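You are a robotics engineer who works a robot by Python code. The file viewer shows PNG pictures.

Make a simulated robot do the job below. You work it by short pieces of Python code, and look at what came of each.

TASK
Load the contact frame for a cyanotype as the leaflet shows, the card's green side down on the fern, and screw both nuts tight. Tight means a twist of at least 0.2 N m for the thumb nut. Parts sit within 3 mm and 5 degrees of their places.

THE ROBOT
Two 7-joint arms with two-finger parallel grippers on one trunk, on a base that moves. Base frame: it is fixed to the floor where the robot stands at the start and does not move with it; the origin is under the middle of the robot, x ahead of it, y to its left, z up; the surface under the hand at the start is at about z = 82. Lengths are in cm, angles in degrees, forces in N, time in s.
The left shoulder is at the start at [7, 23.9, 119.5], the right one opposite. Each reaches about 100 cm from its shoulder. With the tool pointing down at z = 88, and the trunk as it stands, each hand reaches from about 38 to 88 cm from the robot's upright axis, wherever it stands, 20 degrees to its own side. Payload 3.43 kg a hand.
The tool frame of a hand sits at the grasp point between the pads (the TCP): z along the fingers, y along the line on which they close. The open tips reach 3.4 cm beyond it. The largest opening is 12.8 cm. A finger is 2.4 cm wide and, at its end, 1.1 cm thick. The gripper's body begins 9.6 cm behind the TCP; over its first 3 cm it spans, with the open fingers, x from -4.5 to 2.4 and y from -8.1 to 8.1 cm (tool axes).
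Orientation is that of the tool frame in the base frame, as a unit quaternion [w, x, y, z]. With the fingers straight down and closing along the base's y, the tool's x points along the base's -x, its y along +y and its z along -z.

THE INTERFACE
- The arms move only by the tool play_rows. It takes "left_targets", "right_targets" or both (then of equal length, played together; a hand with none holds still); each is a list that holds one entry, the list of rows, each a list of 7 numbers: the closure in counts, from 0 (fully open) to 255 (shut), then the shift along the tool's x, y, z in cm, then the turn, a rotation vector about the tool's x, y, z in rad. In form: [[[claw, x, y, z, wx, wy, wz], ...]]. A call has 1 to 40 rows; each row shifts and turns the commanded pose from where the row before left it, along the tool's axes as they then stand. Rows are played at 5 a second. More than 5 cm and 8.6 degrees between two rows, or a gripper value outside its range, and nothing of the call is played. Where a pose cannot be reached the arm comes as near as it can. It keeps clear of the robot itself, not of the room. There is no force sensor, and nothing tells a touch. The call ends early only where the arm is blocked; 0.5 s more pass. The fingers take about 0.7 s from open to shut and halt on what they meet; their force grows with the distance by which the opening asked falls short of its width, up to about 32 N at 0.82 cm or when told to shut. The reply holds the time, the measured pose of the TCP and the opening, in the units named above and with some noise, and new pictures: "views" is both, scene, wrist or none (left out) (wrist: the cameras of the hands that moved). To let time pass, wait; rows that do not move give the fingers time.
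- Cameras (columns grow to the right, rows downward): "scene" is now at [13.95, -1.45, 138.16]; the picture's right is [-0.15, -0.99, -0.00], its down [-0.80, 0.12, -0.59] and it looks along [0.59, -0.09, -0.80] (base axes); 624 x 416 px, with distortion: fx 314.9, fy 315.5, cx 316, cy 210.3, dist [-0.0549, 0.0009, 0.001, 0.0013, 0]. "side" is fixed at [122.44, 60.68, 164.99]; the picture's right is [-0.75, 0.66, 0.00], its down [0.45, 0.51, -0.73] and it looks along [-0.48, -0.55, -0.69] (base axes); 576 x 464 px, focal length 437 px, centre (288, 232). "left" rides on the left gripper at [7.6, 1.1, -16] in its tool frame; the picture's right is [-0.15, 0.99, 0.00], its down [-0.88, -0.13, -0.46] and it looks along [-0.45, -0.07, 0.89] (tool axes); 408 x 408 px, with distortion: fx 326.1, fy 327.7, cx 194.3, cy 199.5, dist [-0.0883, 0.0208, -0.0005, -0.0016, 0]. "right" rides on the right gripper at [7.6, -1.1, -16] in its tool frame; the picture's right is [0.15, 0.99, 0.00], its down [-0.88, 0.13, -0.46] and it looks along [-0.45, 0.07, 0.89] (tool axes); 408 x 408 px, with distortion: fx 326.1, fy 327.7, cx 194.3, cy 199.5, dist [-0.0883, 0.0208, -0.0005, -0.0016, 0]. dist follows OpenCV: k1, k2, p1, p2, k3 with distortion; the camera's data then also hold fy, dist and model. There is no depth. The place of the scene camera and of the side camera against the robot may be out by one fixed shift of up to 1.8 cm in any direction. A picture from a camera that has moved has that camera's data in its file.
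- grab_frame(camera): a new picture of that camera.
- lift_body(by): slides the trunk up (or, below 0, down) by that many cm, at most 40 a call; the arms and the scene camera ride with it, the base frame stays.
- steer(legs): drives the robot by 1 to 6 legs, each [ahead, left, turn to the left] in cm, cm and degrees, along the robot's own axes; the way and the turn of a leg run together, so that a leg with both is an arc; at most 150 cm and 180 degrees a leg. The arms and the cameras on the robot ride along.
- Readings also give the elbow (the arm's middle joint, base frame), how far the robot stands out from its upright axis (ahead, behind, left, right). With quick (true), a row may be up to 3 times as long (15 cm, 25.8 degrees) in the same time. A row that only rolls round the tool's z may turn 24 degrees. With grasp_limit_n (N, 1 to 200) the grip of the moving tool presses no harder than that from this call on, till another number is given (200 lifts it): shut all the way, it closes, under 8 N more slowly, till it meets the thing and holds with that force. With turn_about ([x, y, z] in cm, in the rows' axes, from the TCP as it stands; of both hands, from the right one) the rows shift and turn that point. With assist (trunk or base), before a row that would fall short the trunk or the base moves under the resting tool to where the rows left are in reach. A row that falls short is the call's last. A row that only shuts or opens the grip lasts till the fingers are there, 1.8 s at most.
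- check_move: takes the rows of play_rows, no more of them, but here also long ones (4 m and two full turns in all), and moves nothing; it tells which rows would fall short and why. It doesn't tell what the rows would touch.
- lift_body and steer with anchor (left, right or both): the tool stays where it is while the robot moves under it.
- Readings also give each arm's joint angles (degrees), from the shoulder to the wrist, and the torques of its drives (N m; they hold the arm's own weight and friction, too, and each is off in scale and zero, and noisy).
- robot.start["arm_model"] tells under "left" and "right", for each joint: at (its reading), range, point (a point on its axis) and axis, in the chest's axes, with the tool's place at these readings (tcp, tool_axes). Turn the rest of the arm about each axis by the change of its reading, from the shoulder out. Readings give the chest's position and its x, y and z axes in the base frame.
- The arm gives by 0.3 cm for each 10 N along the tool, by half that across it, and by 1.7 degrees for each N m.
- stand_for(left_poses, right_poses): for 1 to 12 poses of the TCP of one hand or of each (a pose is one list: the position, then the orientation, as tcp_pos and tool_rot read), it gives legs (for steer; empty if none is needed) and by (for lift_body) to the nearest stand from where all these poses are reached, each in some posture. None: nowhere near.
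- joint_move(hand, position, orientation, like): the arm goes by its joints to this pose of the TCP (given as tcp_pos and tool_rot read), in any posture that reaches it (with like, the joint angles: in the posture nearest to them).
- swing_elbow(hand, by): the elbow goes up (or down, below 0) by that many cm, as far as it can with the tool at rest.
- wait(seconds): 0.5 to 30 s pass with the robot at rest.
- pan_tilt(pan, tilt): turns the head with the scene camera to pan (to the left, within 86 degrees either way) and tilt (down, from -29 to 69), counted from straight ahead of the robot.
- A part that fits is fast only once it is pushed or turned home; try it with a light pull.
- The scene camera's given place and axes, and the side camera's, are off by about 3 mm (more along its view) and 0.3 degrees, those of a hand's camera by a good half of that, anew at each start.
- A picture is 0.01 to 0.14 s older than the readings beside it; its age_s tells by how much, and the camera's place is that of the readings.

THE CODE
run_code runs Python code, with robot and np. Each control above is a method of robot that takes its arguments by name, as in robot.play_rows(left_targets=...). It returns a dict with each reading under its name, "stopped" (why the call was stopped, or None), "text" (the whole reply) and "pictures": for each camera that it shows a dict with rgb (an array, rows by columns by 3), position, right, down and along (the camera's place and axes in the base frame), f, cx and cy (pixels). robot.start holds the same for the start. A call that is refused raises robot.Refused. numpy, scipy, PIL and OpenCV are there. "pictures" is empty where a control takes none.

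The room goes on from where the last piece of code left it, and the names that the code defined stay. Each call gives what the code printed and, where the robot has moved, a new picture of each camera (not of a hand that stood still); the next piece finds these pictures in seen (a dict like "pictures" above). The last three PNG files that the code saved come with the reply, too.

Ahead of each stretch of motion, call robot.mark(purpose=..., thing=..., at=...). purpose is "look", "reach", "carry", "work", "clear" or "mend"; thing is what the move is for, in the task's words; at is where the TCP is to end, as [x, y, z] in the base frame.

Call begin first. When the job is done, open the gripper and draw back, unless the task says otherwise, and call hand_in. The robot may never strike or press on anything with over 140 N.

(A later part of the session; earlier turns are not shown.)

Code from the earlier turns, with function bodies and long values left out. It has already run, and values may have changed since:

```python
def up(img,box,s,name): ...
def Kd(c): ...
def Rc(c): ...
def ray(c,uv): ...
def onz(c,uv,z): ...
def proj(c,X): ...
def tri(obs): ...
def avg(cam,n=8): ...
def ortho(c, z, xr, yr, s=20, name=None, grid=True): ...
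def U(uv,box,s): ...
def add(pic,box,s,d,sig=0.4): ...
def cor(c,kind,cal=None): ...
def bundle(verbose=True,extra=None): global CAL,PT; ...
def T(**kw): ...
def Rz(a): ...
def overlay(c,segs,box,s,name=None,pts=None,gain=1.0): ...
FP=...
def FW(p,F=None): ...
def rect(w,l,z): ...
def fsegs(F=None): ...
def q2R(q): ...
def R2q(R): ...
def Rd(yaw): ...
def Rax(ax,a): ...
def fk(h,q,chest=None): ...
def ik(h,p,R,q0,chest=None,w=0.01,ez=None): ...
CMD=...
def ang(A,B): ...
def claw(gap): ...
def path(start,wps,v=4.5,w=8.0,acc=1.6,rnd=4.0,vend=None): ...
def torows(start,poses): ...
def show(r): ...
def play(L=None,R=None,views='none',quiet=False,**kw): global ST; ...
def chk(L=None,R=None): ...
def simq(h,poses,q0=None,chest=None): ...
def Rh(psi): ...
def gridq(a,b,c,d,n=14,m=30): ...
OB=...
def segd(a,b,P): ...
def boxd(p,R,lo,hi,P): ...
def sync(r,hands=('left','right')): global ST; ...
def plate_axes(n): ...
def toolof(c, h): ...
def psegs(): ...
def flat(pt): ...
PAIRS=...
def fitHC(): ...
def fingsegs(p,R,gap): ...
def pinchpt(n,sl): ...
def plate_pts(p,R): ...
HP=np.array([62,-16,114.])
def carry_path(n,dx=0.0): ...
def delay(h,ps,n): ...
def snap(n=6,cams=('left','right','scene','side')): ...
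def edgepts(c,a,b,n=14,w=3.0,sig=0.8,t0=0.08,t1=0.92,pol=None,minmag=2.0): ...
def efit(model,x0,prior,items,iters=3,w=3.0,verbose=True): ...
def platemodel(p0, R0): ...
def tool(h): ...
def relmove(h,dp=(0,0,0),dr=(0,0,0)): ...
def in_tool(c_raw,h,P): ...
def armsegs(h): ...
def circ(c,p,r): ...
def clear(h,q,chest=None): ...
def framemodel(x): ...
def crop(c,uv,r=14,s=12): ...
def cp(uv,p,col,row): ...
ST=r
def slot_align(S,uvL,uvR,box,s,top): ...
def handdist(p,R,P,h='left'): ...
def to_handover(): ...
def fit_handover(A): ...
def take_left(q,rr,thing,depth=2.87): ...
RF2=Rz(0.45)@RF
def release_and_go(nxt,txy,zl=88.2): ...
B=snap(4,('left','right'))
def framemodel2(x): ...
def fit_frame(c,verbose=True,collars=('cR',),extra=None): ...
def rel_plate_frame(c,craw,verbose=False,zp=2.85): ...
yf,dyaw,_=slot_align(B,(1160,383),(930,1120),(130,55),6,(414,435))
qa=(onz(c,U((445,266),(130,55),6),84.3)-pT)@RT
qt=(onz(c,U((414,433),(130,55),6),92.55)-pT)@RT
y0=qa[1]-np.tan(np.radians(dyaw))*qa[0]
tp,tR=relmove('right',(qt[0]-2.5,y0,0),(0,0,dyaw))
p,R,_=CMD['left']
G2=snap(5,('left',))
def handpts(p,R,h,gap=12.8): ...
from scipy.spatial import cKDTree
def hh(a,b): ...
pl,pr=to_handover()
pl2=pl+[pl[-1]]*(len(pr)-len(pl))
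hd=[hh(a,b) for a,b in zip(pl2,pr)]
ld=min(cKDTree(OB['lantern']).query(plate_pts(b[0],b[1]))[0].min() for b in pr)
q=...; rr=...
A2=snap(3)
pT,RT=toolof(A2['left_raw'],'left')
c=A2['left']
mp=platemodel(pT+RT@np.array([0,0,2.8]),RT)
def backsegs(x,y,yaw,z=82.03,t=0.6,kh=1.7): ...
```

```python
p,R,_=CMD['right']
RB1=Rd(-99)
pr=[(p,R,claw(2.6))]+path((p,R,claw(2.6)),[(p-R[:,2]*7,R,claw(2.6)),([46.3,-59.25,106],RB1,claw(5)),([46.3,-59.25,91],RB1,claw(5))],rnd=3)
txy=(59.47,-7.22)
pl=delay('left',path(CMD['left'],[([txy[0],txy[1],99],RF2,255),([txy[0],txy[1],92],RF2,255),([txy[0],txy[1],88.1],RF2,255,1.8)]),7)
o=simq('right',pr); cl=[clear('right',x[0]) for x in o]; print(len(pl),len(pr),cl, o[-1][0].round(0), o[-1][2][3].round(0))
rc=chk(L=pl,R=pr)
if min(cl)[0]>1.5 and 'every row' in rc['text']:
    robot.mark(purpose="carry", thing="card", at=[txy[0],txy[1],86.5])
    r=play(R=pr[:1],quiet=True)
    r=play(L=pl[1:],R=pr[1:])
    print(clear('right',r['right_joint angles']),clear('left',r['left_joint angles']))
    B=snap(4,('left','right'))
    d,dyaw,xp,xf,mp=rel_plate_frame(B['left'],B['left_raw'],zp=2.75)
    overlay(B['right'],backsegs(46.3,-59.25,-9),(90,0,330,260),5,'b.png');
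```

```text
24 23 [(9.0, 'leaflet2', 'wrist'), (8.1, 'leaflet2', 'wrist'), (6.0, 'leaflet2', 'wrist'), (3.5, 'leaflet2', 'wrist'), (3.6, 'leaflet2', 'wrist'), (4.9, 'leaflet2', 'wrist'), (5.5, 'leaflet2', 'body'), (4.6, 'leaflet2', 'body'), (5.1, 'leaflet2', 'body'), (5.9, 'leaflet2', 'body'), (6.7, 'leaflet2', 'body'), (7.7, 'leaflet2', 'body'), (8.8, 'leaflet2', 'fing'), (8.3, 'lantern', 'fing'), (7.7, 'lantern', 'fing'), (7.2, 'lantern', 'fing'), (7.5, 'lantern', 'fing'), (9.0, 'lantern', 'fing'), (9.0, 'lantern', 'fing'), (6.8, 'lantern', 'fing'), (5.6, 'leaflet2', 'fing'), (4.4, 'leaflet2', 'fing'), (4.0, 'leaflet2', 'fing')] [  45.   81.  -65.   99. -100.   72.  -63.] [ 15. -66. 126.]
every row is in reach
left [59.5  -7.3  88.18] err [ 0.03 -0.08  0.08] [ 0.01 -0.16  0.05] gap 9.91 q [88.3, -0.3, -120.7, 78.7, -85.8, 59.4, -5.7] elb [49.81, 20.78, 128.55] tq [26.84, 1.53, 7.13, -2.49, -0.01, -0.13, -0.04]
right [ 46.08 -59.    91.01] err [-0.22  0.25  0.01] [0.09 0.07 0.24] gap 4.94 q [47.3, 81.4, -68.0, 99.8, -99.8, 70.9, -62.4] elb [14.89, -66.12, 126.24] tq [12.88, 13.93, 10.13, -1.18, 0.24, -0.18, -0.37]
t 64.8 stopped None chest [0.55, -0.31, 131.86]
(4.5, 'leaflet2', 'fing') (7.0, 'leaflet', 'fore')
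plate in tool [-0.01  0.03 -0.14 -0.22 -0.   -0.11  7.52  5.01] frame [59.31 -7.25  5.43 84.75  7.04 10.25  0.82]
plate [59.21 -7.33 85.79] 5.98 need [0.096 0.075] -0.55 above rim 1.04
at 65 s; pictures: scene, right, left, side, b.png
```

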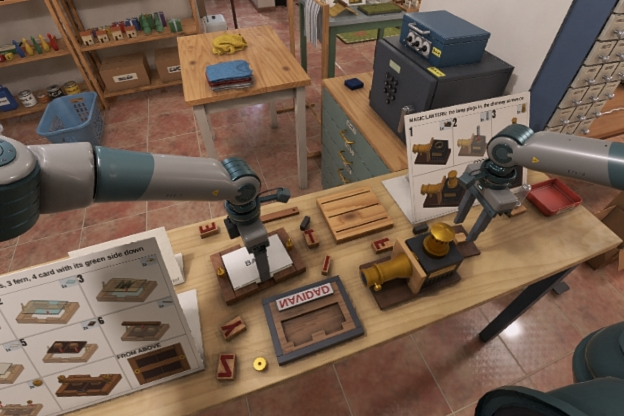

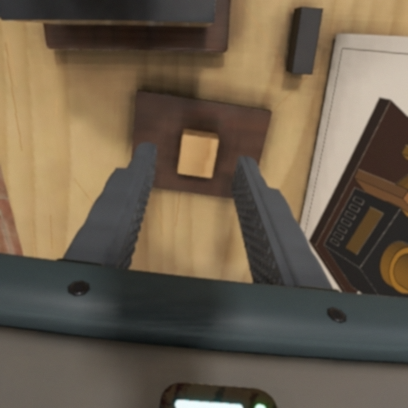

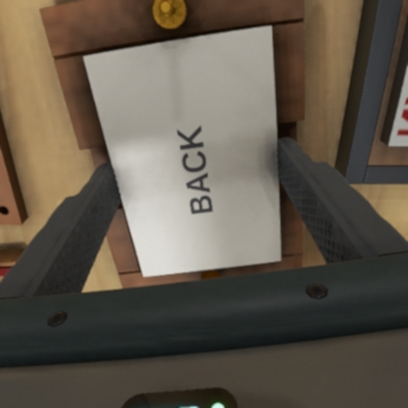

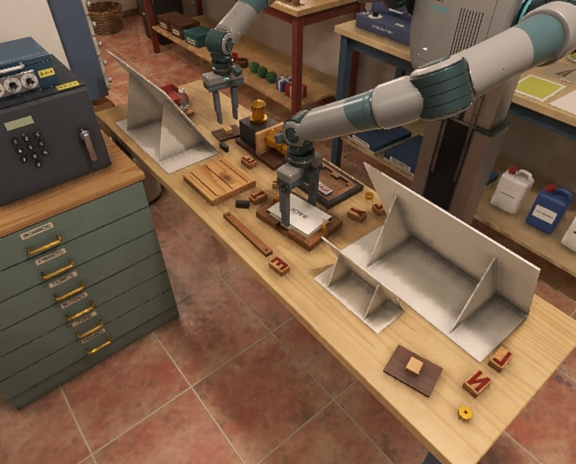

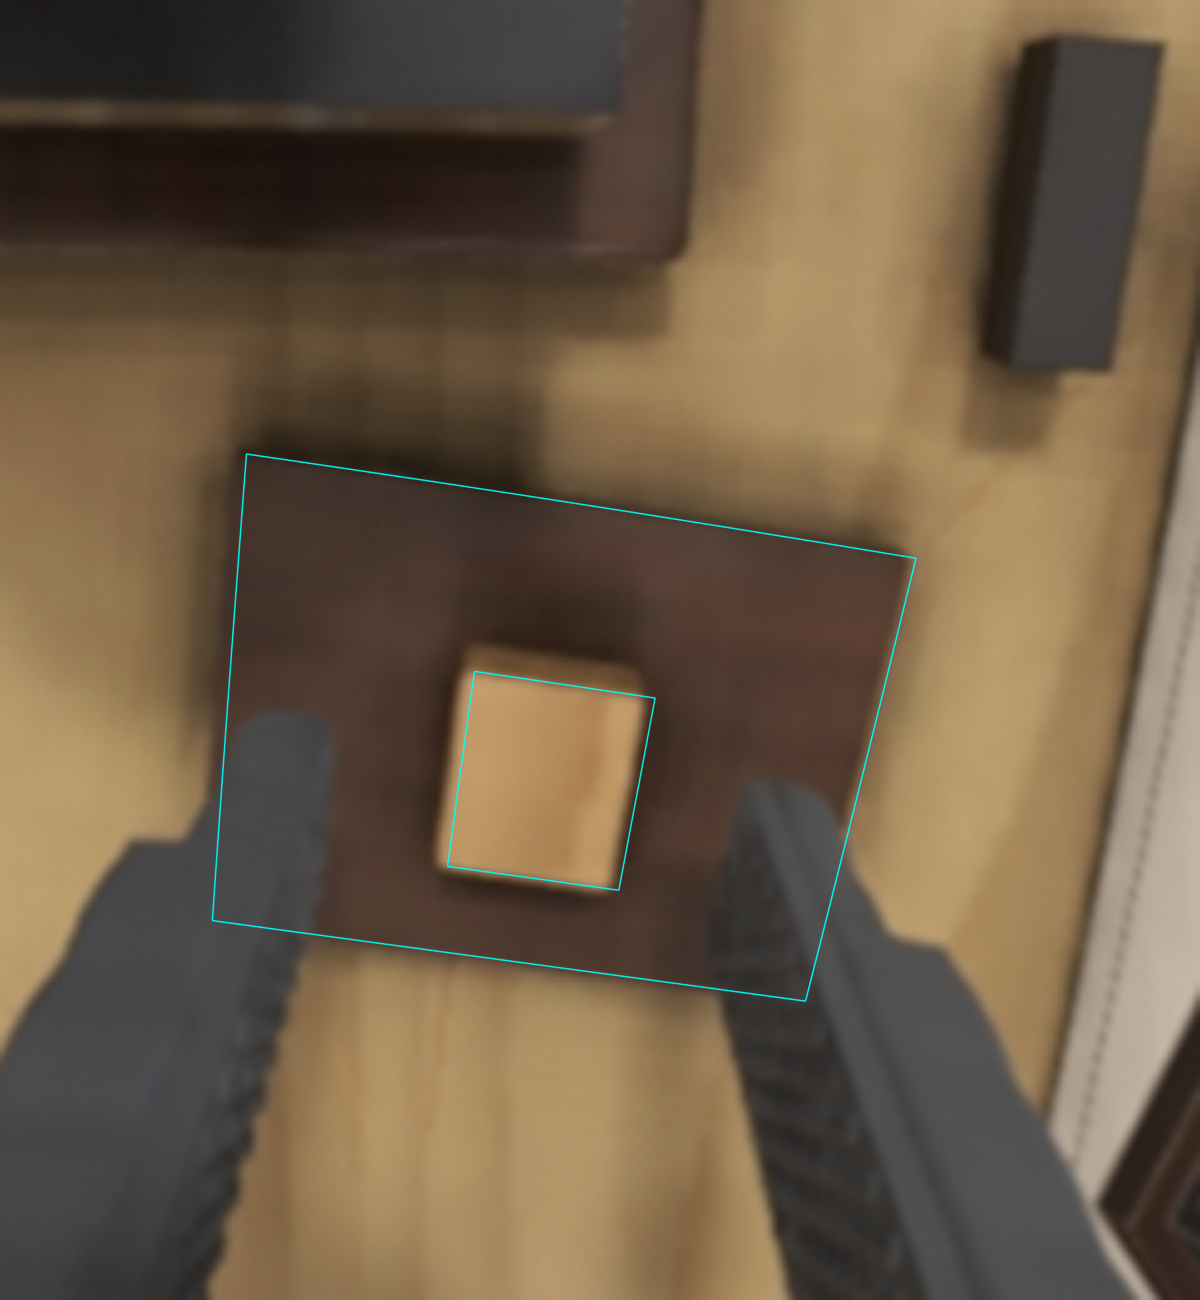

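```python
tp=CMD['left'][0]+np.r_[d,0]; tR=Rz(dyaw*0.8)@CMD['left'][1]
r=play(L=path(CMD['left'],[([tp[0],tp[1],87.5],tR,255,0.6),([tp[0],tp[1],86.3],tR,255,0.5)]))
B5=snap(3,('left',))
rel_plate_frame(B5['left'],B5['left_raw'],zp=2.75)
up(B5['left']['rgb'],(45,0,325,290),4,'a.png')
def backmodel(x):
    # x,y,yaw,ztop of board, half long, half short, knob half (long), knob half (short), knob height
    W=lambda *p: Rz(x[2])@np.array(p,float)+[x[0],x[1],x[3]]
    d={}
    for nm,(a,b) in zip(('y+','x-','y-','x+'),rect(x[4],x[5],0)): d[nm]=(W(*a),W(*b))
    for nm,(a,b) in zip(('ky+','kx-','ky-','kx+'),rect(x[6],x[7],x[8])): d[nm]=(W(*a),W(*b))
    return d
c=B['right']
it=[(c,'y+',dict(t1=.45)),(c,'x+',dict(t0=.45)),(c,'x-',dict(t1=.45)),(c,'y-',dict(t0=.2,t1=.8)),(c,'kx-',dict(t0=.2,t1=.8,n=8)),(c,'kx+',dict(t0=.2,t1=.8,n=8)),(c,'ky-',dict(t0=.2,t1=.8,n=8)),(c,'ky+',dict(t0=.2,t1=.8,n=8,w=1.5))]
xb=efit(backmodel,[46.2,-59.25,-9,82.65,5,3.72,1.3,1.5,1.75],[.5,.5,2,.1,.1,.1,.1,.1,.2],it,w=3); print(xb.round(3))
overlay(c,list(backmodel(xb).values()),(120,70,290,220),7,'b.png',gain=1.5)
pT,RT=toolof(B['right_raw'],'right'); print(pT,(np.array([xb[0],xb[1],xb[3]])-pT)@RT)
```

```text
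left [59.61 -7.1  86.86] err [0.04 0.05 0.56] [0.32 0.01 0.01] gap 9.91 q [86.9, -0.6, -121.1, 77.0, -86.1, 59.1, -7.3] elb [49.66, 20.58, 127.55] tq [21.82, 1.42, 3.6, -2.45, -0.46, -0.04, 0.14]
right [ 46.21 -59.02  91.08] err [-0.09  0.23  0.08] [0.09 0.07 0.24] gap 4.94 q [47.4, 81.4, -67.9, 99.7, -99.8, 71.0, -62.4] elb [14.89, -66.12, 126.24] tq [12.75, 12.93, 9.88, -0.94, 0.07, -0.18, -0.31]
t 65.9 stopped None chest [0.49, -0.31, 131.75]
plate in tool [ 0.1   0.04 -0.16 -0.24 -3.92 -0.07  7.52  5.  ] frame [59.51 -7.28  5.35 84.62  7.04 10.25  0.82]
plate [59.57 -7.3  84.37] 5.27 need [-0.058  0.018] 0.08 above rim -0.25
y+:13/+0.01/0.15 x+:14/-0.01/0.10 x-:14/+0.05/0.33 y-:14/+0.02/0.28 kx-:8/-0.05/0.10 kx+:8/+0.08/0.04 ky-:8/-0.00/0.03 ky+:8/-0.01/0.15
[ 46.147 -59.199  -9.119  82.674   5.05    3.843   1.308   1.511   1.819]
[ 46.00561414 -58.80193275  91.03817782] [-0.37806086  0.21304688  8.3635986 ]
at 66 s; pictures: scene, left, side, a.png, b.png
```

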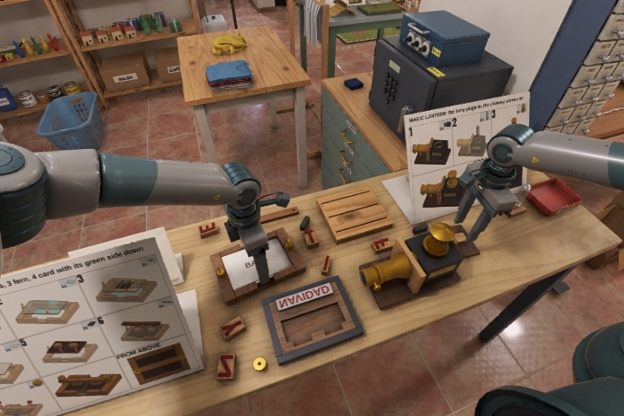

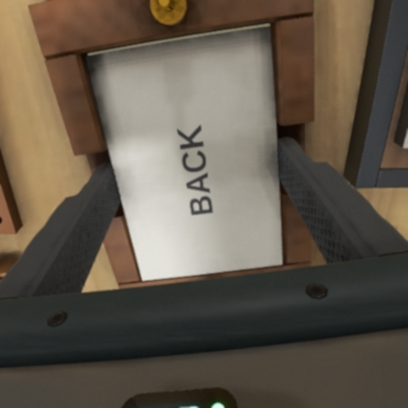

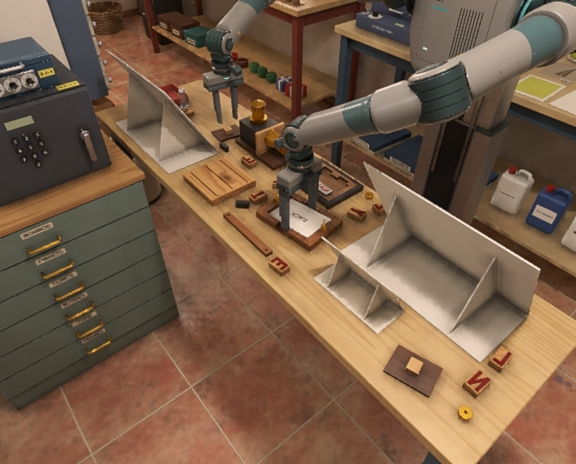

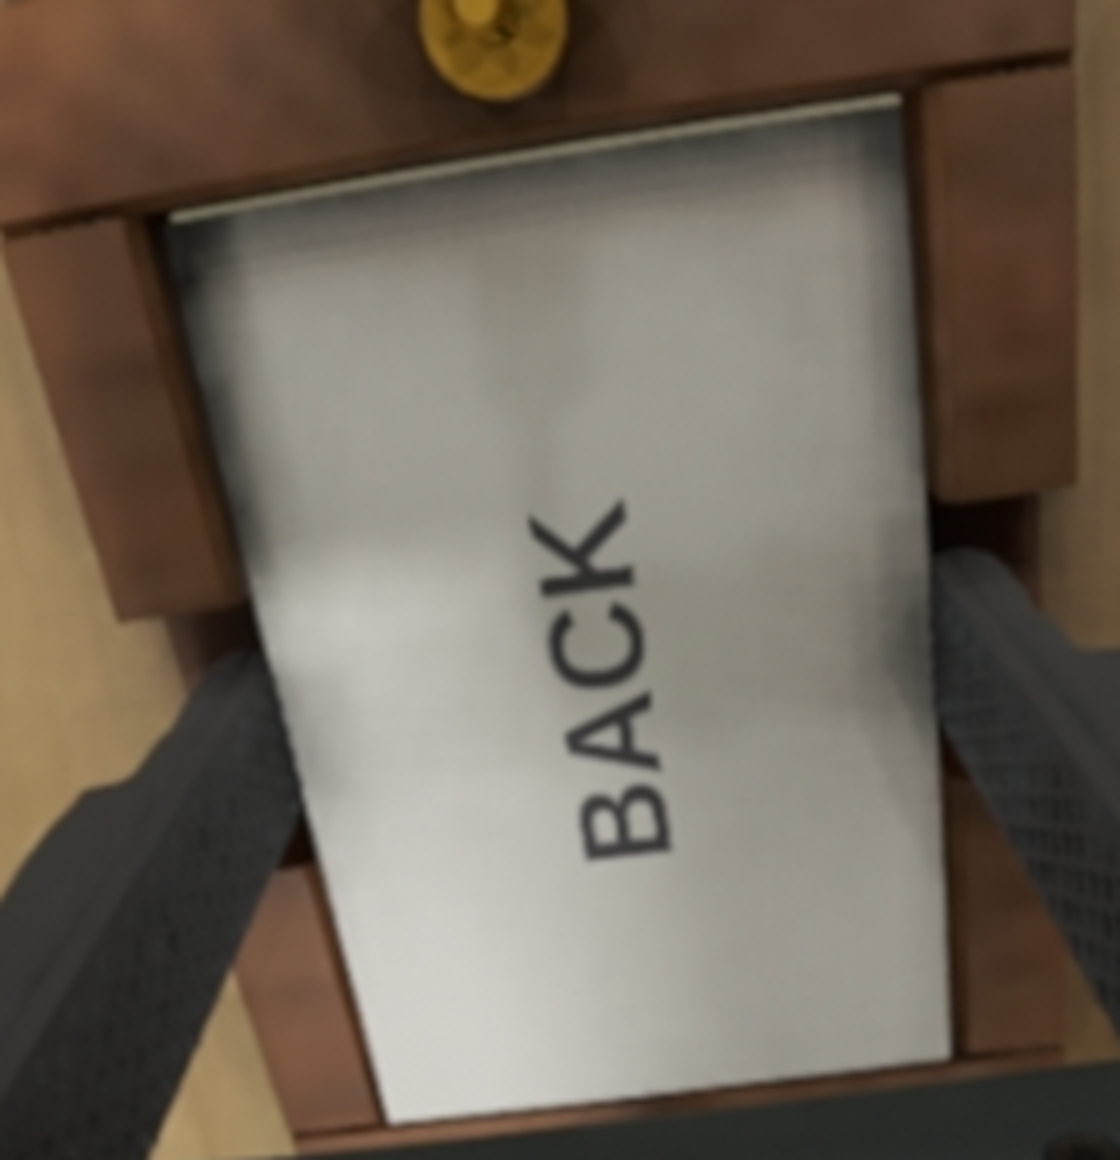

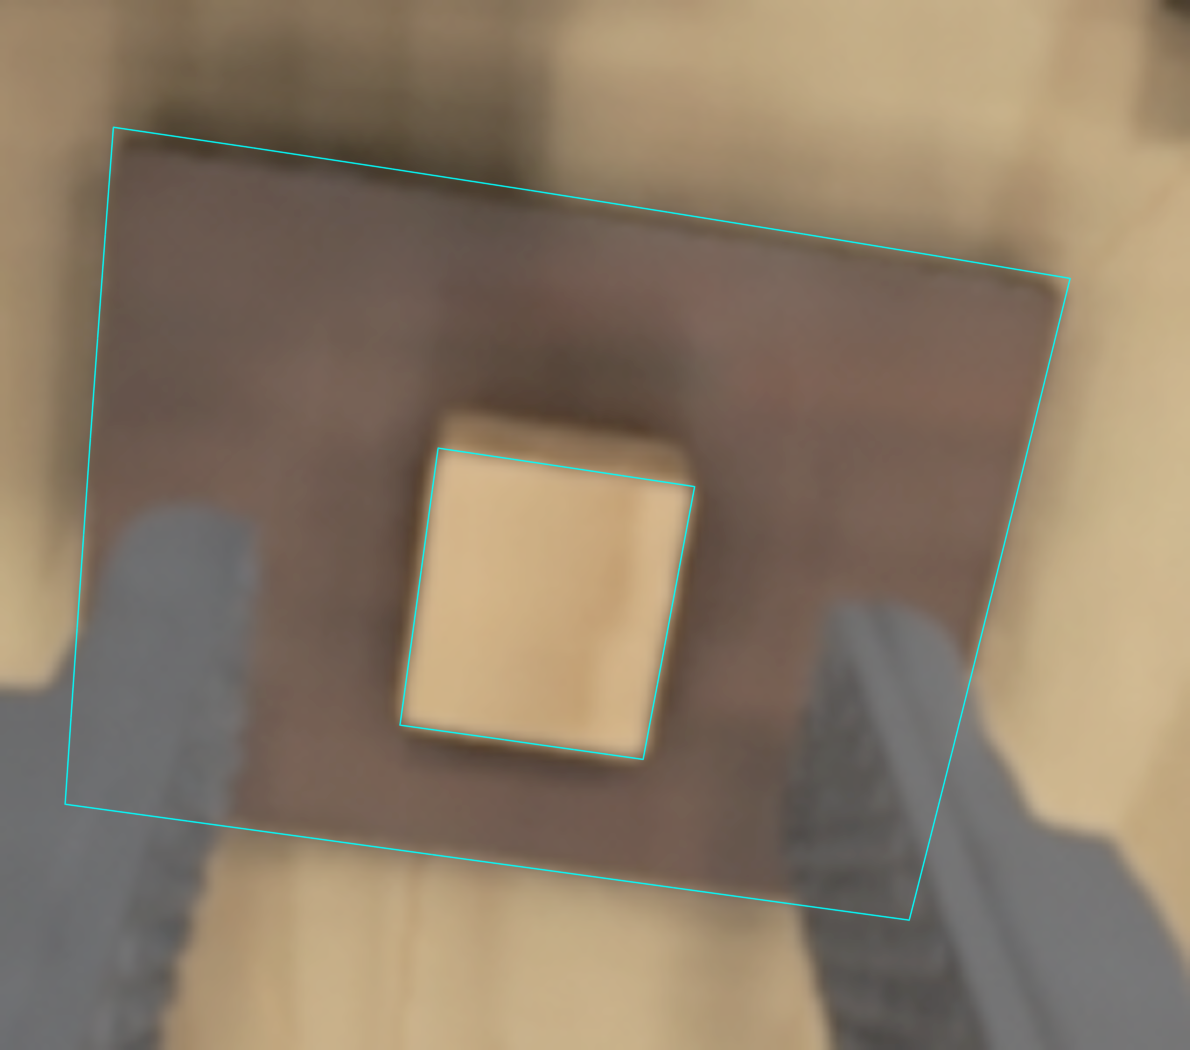

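```python
p,R,_=CMD['left']
sh=R@np.array([0.2,0.04,0]); sh[2]=0
robot.mark(purpose="mend", thing="card", at=(p+sh).tolist())
r=play(L=[(p+[0,0,0.55],R,255),(p+sh+[0,0,0.6],R,255),(p+sh+[0,0,0.6],R,255),(p+sh+[0,0,0.35],R,255),(p+sh+[0,0,0.1],R,255)])
B5=snap(3,('left','side'))
rel_plate_frame(B5['left'],B5['left_raw'],zp=2.75)
up(B5['left']['rgb'],(45,0,325,290),4,'a.png')
up(B5['side']['rgb'],(250,180,350,255),10,'b.png')
```

```text
left [59.57 -7.27 86.86] err [0.03 0.08 0.46] [-0.09  0.24  0.17] gap 9.92 q [86.7, -0.6, -120.8, 76.8, -86.0, 59.1, -7.6] elb [49.5, 20.92, 127.81] tq [22.96, 0.35, 5.09, -3.06, -0.15, -0.17, -0.17]
right [ 46.15 -58.98  91.1 ] err [-0.15  0.27  0.1 ] [0.   0.   0.24] gap 4.94 q [47.4, 81.4, -67.9, 99.7, -99.8, 71.0, -62.5] elb [14.87, -65.89, 126.21] tq [11.92, 12.96, 9.66, -1.06, 0.15, -0.3, -0.38]
t 67.2 stopped None chest [0.43, -0.35, 131.73]
plate in tool [-0.05  0.03 -0.05 -0.15 -3.77 -0.05  7.51  5.03] frame [59.38 -7.24  5.38 84.48  7.04 10.25  0.82]
plate [59.44 -7.23 84.09] 5.33 need [-0.057 -0.005] 0.05 above rim -0.39
at 67 s; pictures: scene, side, a.png, b.png
```

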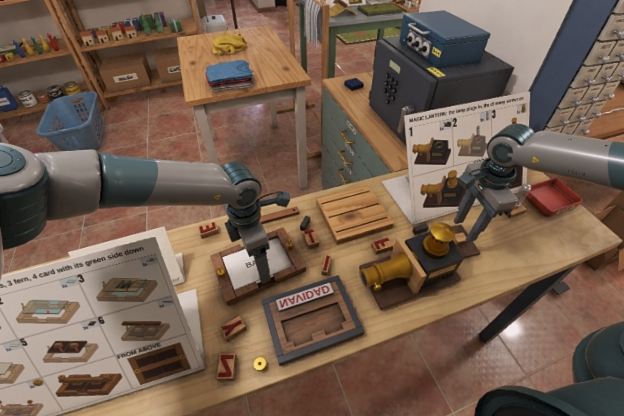

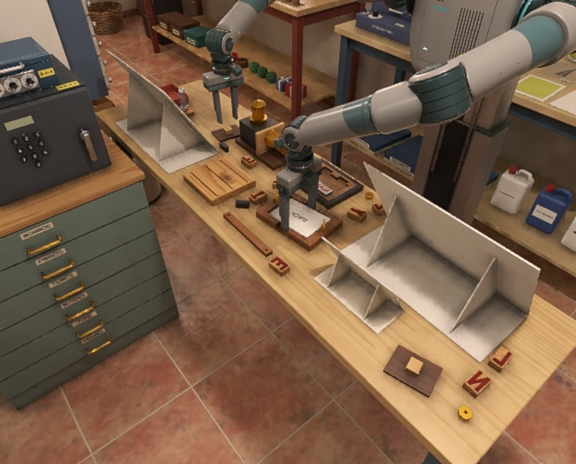

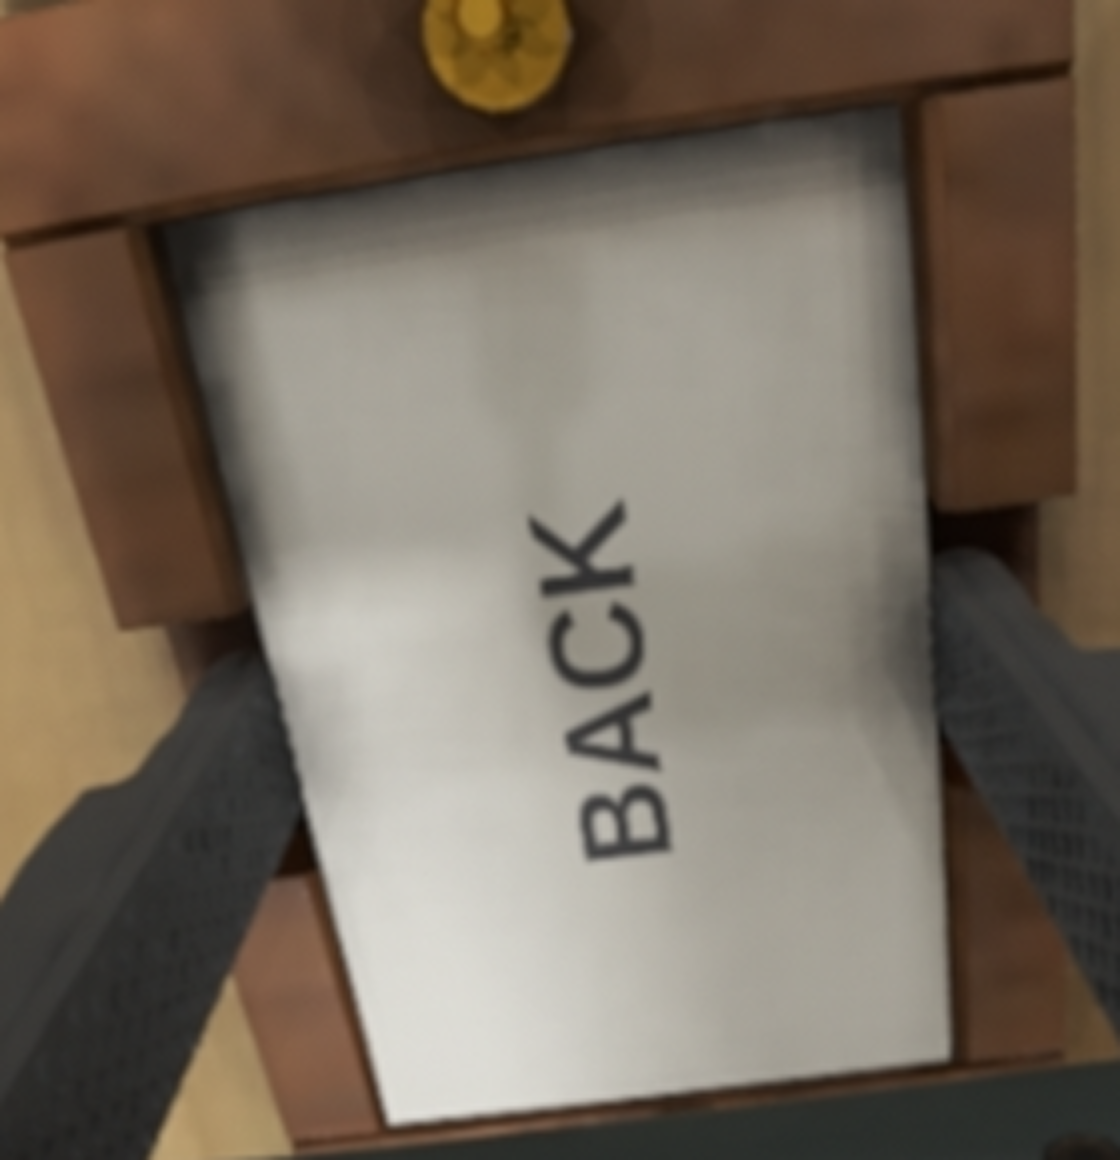

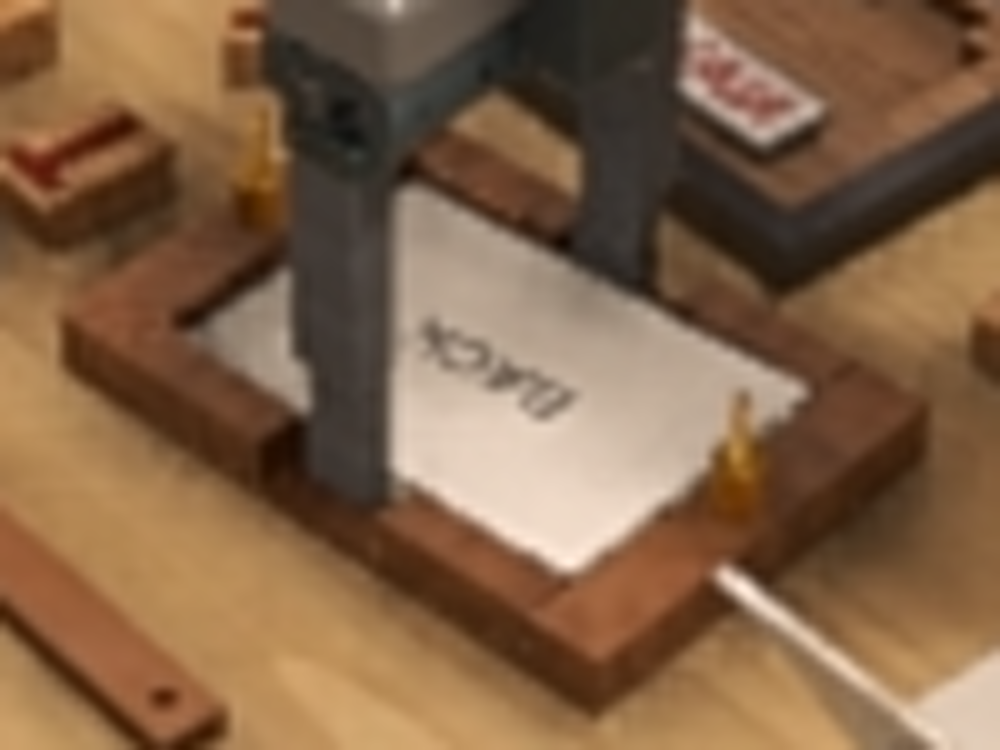

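```python
p,R,_=CMD['left']
robot.mark(purpose="clear", thing="card", at=(p+[0,0,0.3]).tolist())
r=play(L=[(p,R,claw(11.0)),(p+[0,0,0.3],R,claw(11.0))])
B6=snap(3,('left','side'))
up(B6['left']['rgb'],(45,0,325,290),4,'a.png')
up(B6['side']['rgb'],(250,180,350,255),10,'b.png')
c=B6['left']; xf=fit_frame(c); print(xf.round(2))
mp=platemodel(np.array([xf[0],xf[1],xf[3]-0.95]),Rd(90+xf[2]))
print(efit(mp,[0,0,0,0,0,0,7.51,5.01],[.3,.3,.5,1,3,1,.01,.01],[(c,'x+',{}),(c,'x-',{}),(c,'y+',dict(t0=.6)),(c,'y-',dict(t0=.6)),(c,'y+',dict(t1=.3,n=6)),(c,'y-',dict(t1=.25,n=6))],w=4).round(2))
```

```text
left [59.5 -7.3 86.7] err [-0.04  0.05  0.  ] [-0.15 -0.17  0.1 ] gap 10.98 q [86.7, -0.4, -121.0, 77.4, -86.6, 58.5, -6.9] elb [49.65, 20.96, 127.83] tq [26.27, 1.46, 7.33, -1.73, 0.06, -0.09, -0.05]
right [ 46.19 -59.    91.06] err [-0.11  0.25  0.06] [0.01 0.16 0.24] gap 4.94 q [47.4, 81.4, -67.9, 99.7, -99.8, 71.0, -62.4] elb [14.88, -66.04, 126.25] tq [12.27, 12.86, 9.76, -1.13, 0.18, -0.27, -0.38]
t 68.2 stopped None chest [0.46, -0.27, 131.7]
NR:10/+0.13/0.29 FR:14/+0.00/0.18 NL:3/+0.38/0.21 FL:3/-0.10/0.21 cR0:2/-0.04/0.05 cR1:2/-0.13/0.05 cR2:2/+0.02/0.00 cR3:2/-0.08/0.00 cR4:2/+0.01/0.00 cR5:2/+0.29/0.00
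[59.41 -7.18  5.36 84.65  7.04 10.25  0.82]
x+:10/+0.08/0.63 x-:14/+0.06/0.08 y+:14/-0.00/0.13 y-:14/-0.02/0.16 y+:6/-0.10/0.16 y-:6/+0.12/0.21
[ 0.01  0.01 -0.15  0.24 -0.14  0.1   7.5   5.04]
at 68 s; pictures: scene, left, side, a.png, b.png
```

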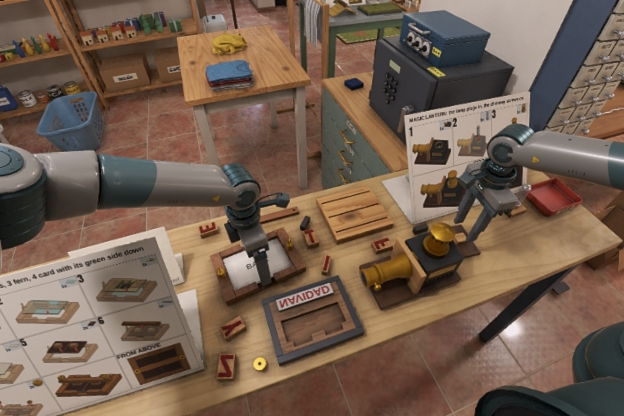

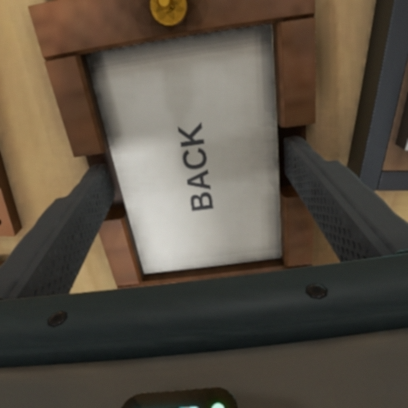

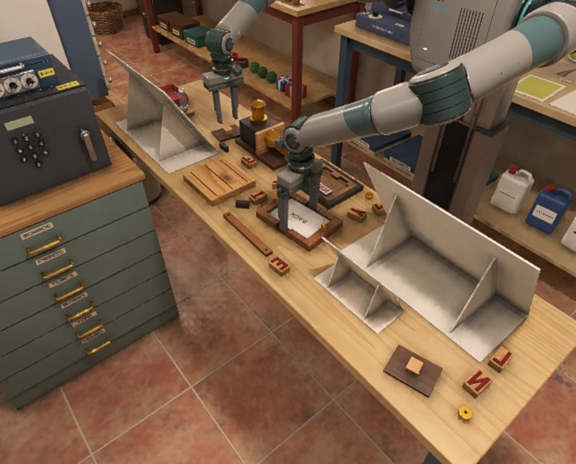

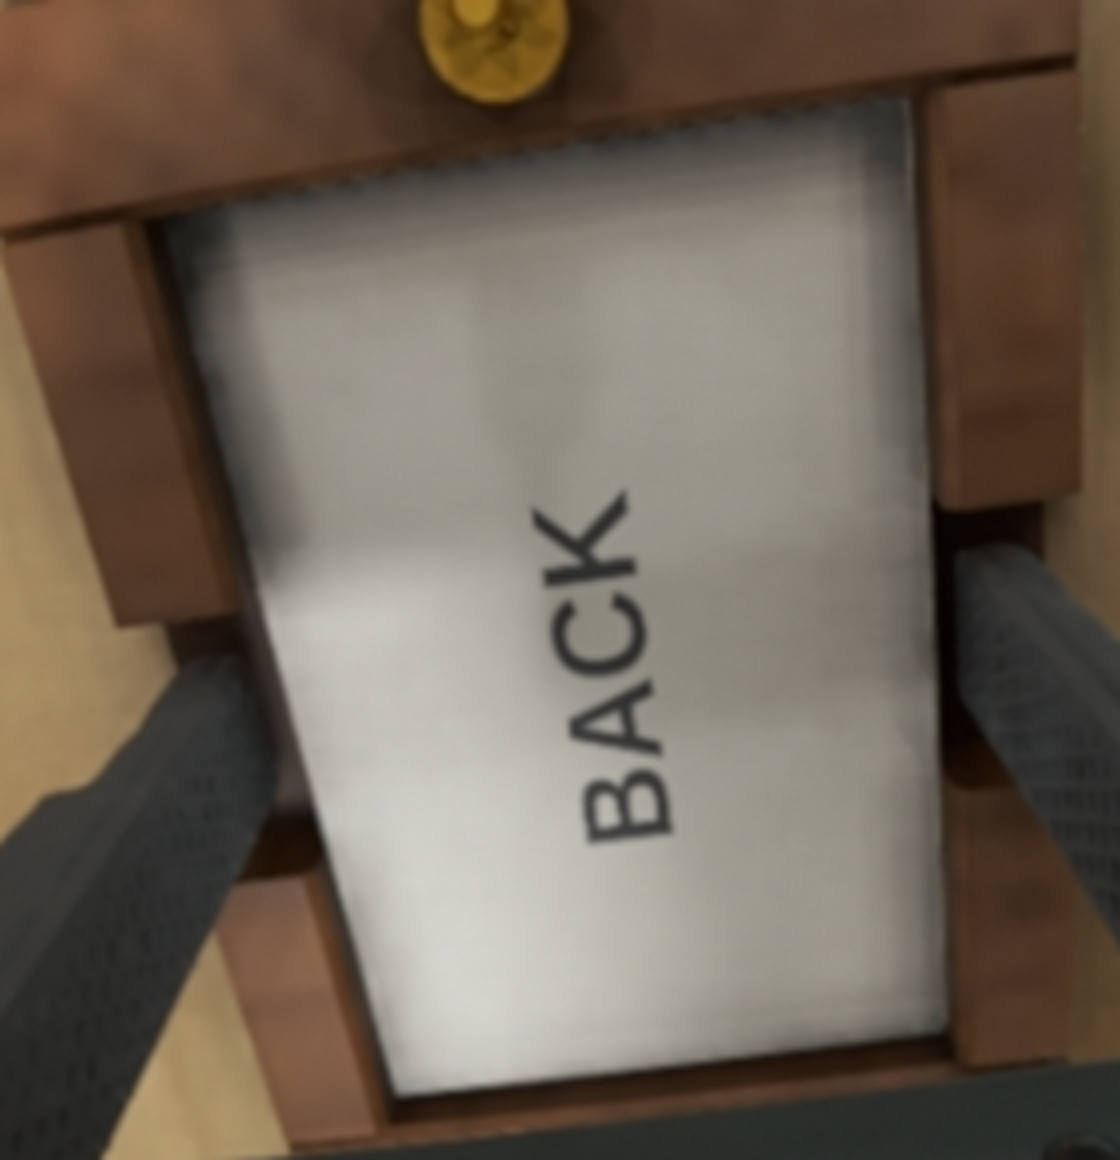

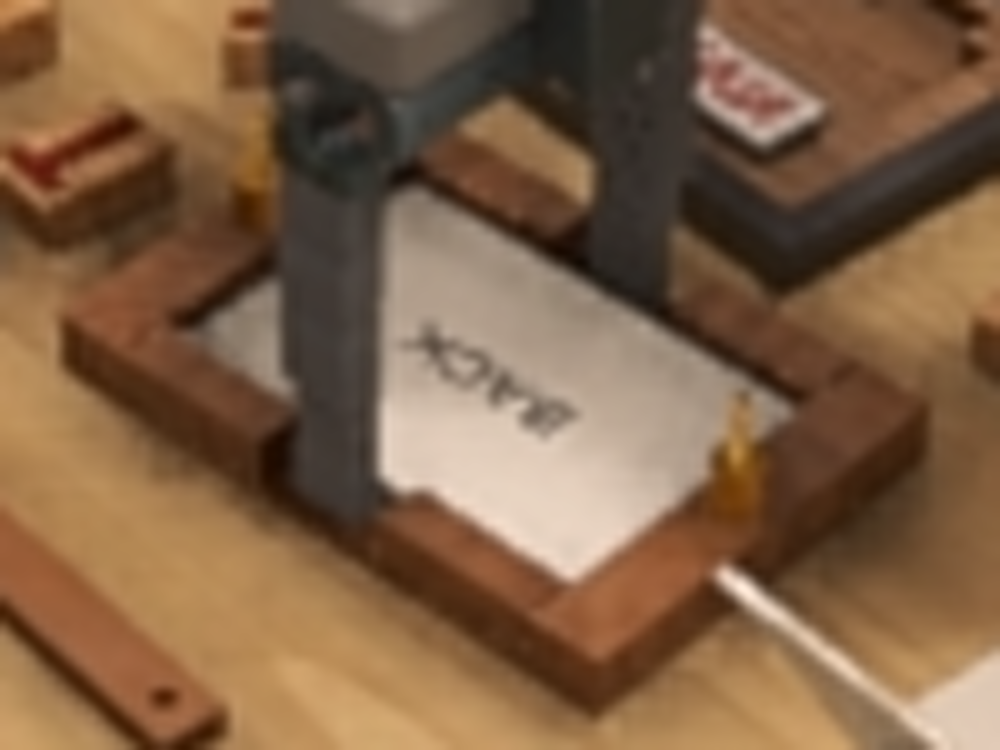

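```python
pT,RT=toolof(B['right_raw'],'right'); q=(np.array([xb[0],xb[1],xb[3]])-pT)@RT
yawT=np.degrees(np.arctan2(-RT[1,0],-RT[0,0])); dy=(xb[2]-90)-yawT; print(q,yawT,dy)
tp,tR=relmove('right',(q[0],q[1],q[2]-3.75)); tR=Rz(dy)@tR
pr=path(CMD['right'],[(tp,tR,claw(3.8),1.5)]); pr+=[(tp,tR,claw(3.8))]+[(tp,tR,255)]*4
p,R,g=CMD['left']; RB2=Rd(103.5)
pl=path(CMD['left'],[(p+[0,0,3],R,g,1.5),([61,-7,97],R,claw(9)),([72,0,105],None,claw(6)),([73,38,105],RB2,claw(5.2)),([72.9,42.6,100],RB2),([72.9,42.6,92],RB2)],rnd=5)
o=simq('left',pl); cl=[clear('left',x[0]) for x in o]
for x,c_,ps in list(zip(o,cl,pl))[::2]+[(o[-1],cl[-1],pl[-1])]: print(ps[0].round(0),x[0].round(0),x[2][3].round(0),c_)
rc=chk(L=pl,R=pr)
```

```text
[-0.37806086  0.21304688  8.3635986 ] -98.81743572746872 -0.3010910518824943
[60. -7. 88.] [  87.   -1. -120.   76.  -85.   60.   -8.] [ 50.  20. 128.] (6.3, 'leaflet', 'fore')
[60. -7. 91.] [  90.   -0. -119.   78.  -84.   62.   -8.] [ 50.  21. 130.] (8.6, 'leaflet', 'fore')
[62. -6. 97.] [  95.    2. -116.   79.  -79.   66.  -12.] [ 50.  22. 134.] (11.2, 'leaflet', 'body')
[ 68.  -3. 102.] [  97.    4. -113.   70.  -75.   71.  -23.] [ 50.  24. 136.] (9.4, 'leaflet', 'body')
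[ 72.   3. 105.] [  98.    8. -112.   65.  -73.   75.  -32.] [ 50.  27. 136.] (9.3, 'small', 'fing')
[ 72.  11. 105.] [  99.   17. -113.   70.  -74.   74.  -34.] [ 48.  34. 137.] (6.1, 'small', 'fing')
[ 73.  20. 105.] [ 100.   26. -114.   73.  -75.   74.  -38.] [ 46.  40. 137.] (6.1, 'small', 'fing')
[ 73.  29. 105.] [ 100.   33. -115.   72.  -75.   74.  -44.] [ 44.  45. 137.] (6.1, 'small', 'fing')
[ 73.  37. 105.] [ 100.   39. -116.   68.  -75.   75.  -51.] [ 42.  48. 136.] (6.4, 'small', 'fing')
[73. 42. 99.] [  94.   40. -116.   62.  -76.   71.  -58.] [ 41.  49. 133.] (7.9, 'leaflet', 'body')
[73. 43. 93.] [  88.   39. -116.   58.  -76.   66.  -60.] [ 42.  48. 129.] (7.7, 'small', 'fing')
[73. 43. 92.] [  87.   38. -116.   57.  -76.   66.  -60.] [ 42.  48. 129.] (7.7, 'small', 'fing')
every row is in reach
at 68 s; pictures: scene, side
```

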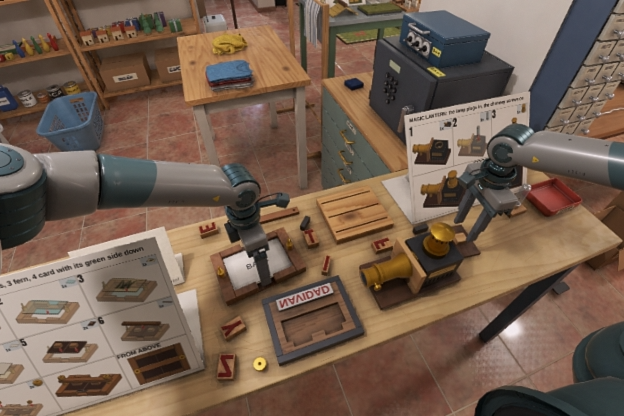

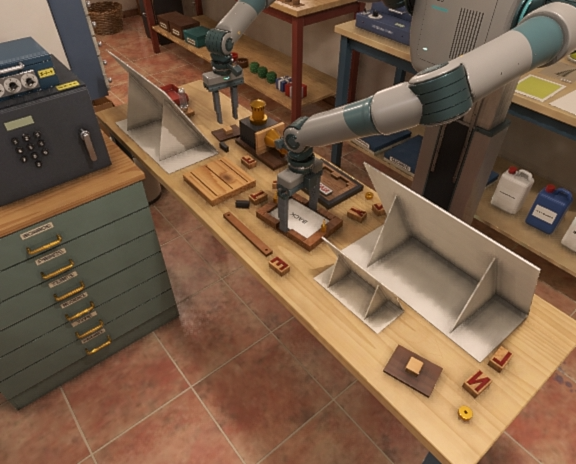

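```python
robot.mark(purpose="reach", thing="backs", at=tp.tolist())
r=play(L=pl,R=pr)
print(clear('right',r['right_joint angles']),clear('left',r['left_joint angles']))
D=snap(4,('left','right'))
overlay(D['left'],backsegs(72.9,42.6,103.5),(90,0,330,260),5,'a.png')
up(D['right']['rgb'],(90,40,330,280),5,'b.png')
```

```text
left [72.64 42.81 91.96] err [-0.26  0.21 -0.04] [-0.23 -0.11 -0.01] gap 5.26 q [89.5, 39.6, -119.0, 60.0, -74.5, 64.4, -59.5] elb [41.93, 49.28, 129.26] tq [24.55, -1.02, 6.32, -2.73, -0.15, -0.02, 0.14]
right [ 46.25 -59.39  86.36] err [-0.2   0.27 -0.03] [-0.07  0.09 -0.03] gap 2.48 q [46.6, 79.0, -72.1, 95.5, -101.0, 66.2, -63.1] elb [16.11, -65.39, 124.15] tq [11.61, 13.6, 8.49, -1.12, 0.17, -0.11, -0.36]
t 73.5 stopped None chest [0.51, -0.08, 131.3]
(2.1, 'leaflet2', 'fing') (7.2, 'leaflet', 'body')
at 74 s; pictures: scene, right, left, side, a.png, b.png
```

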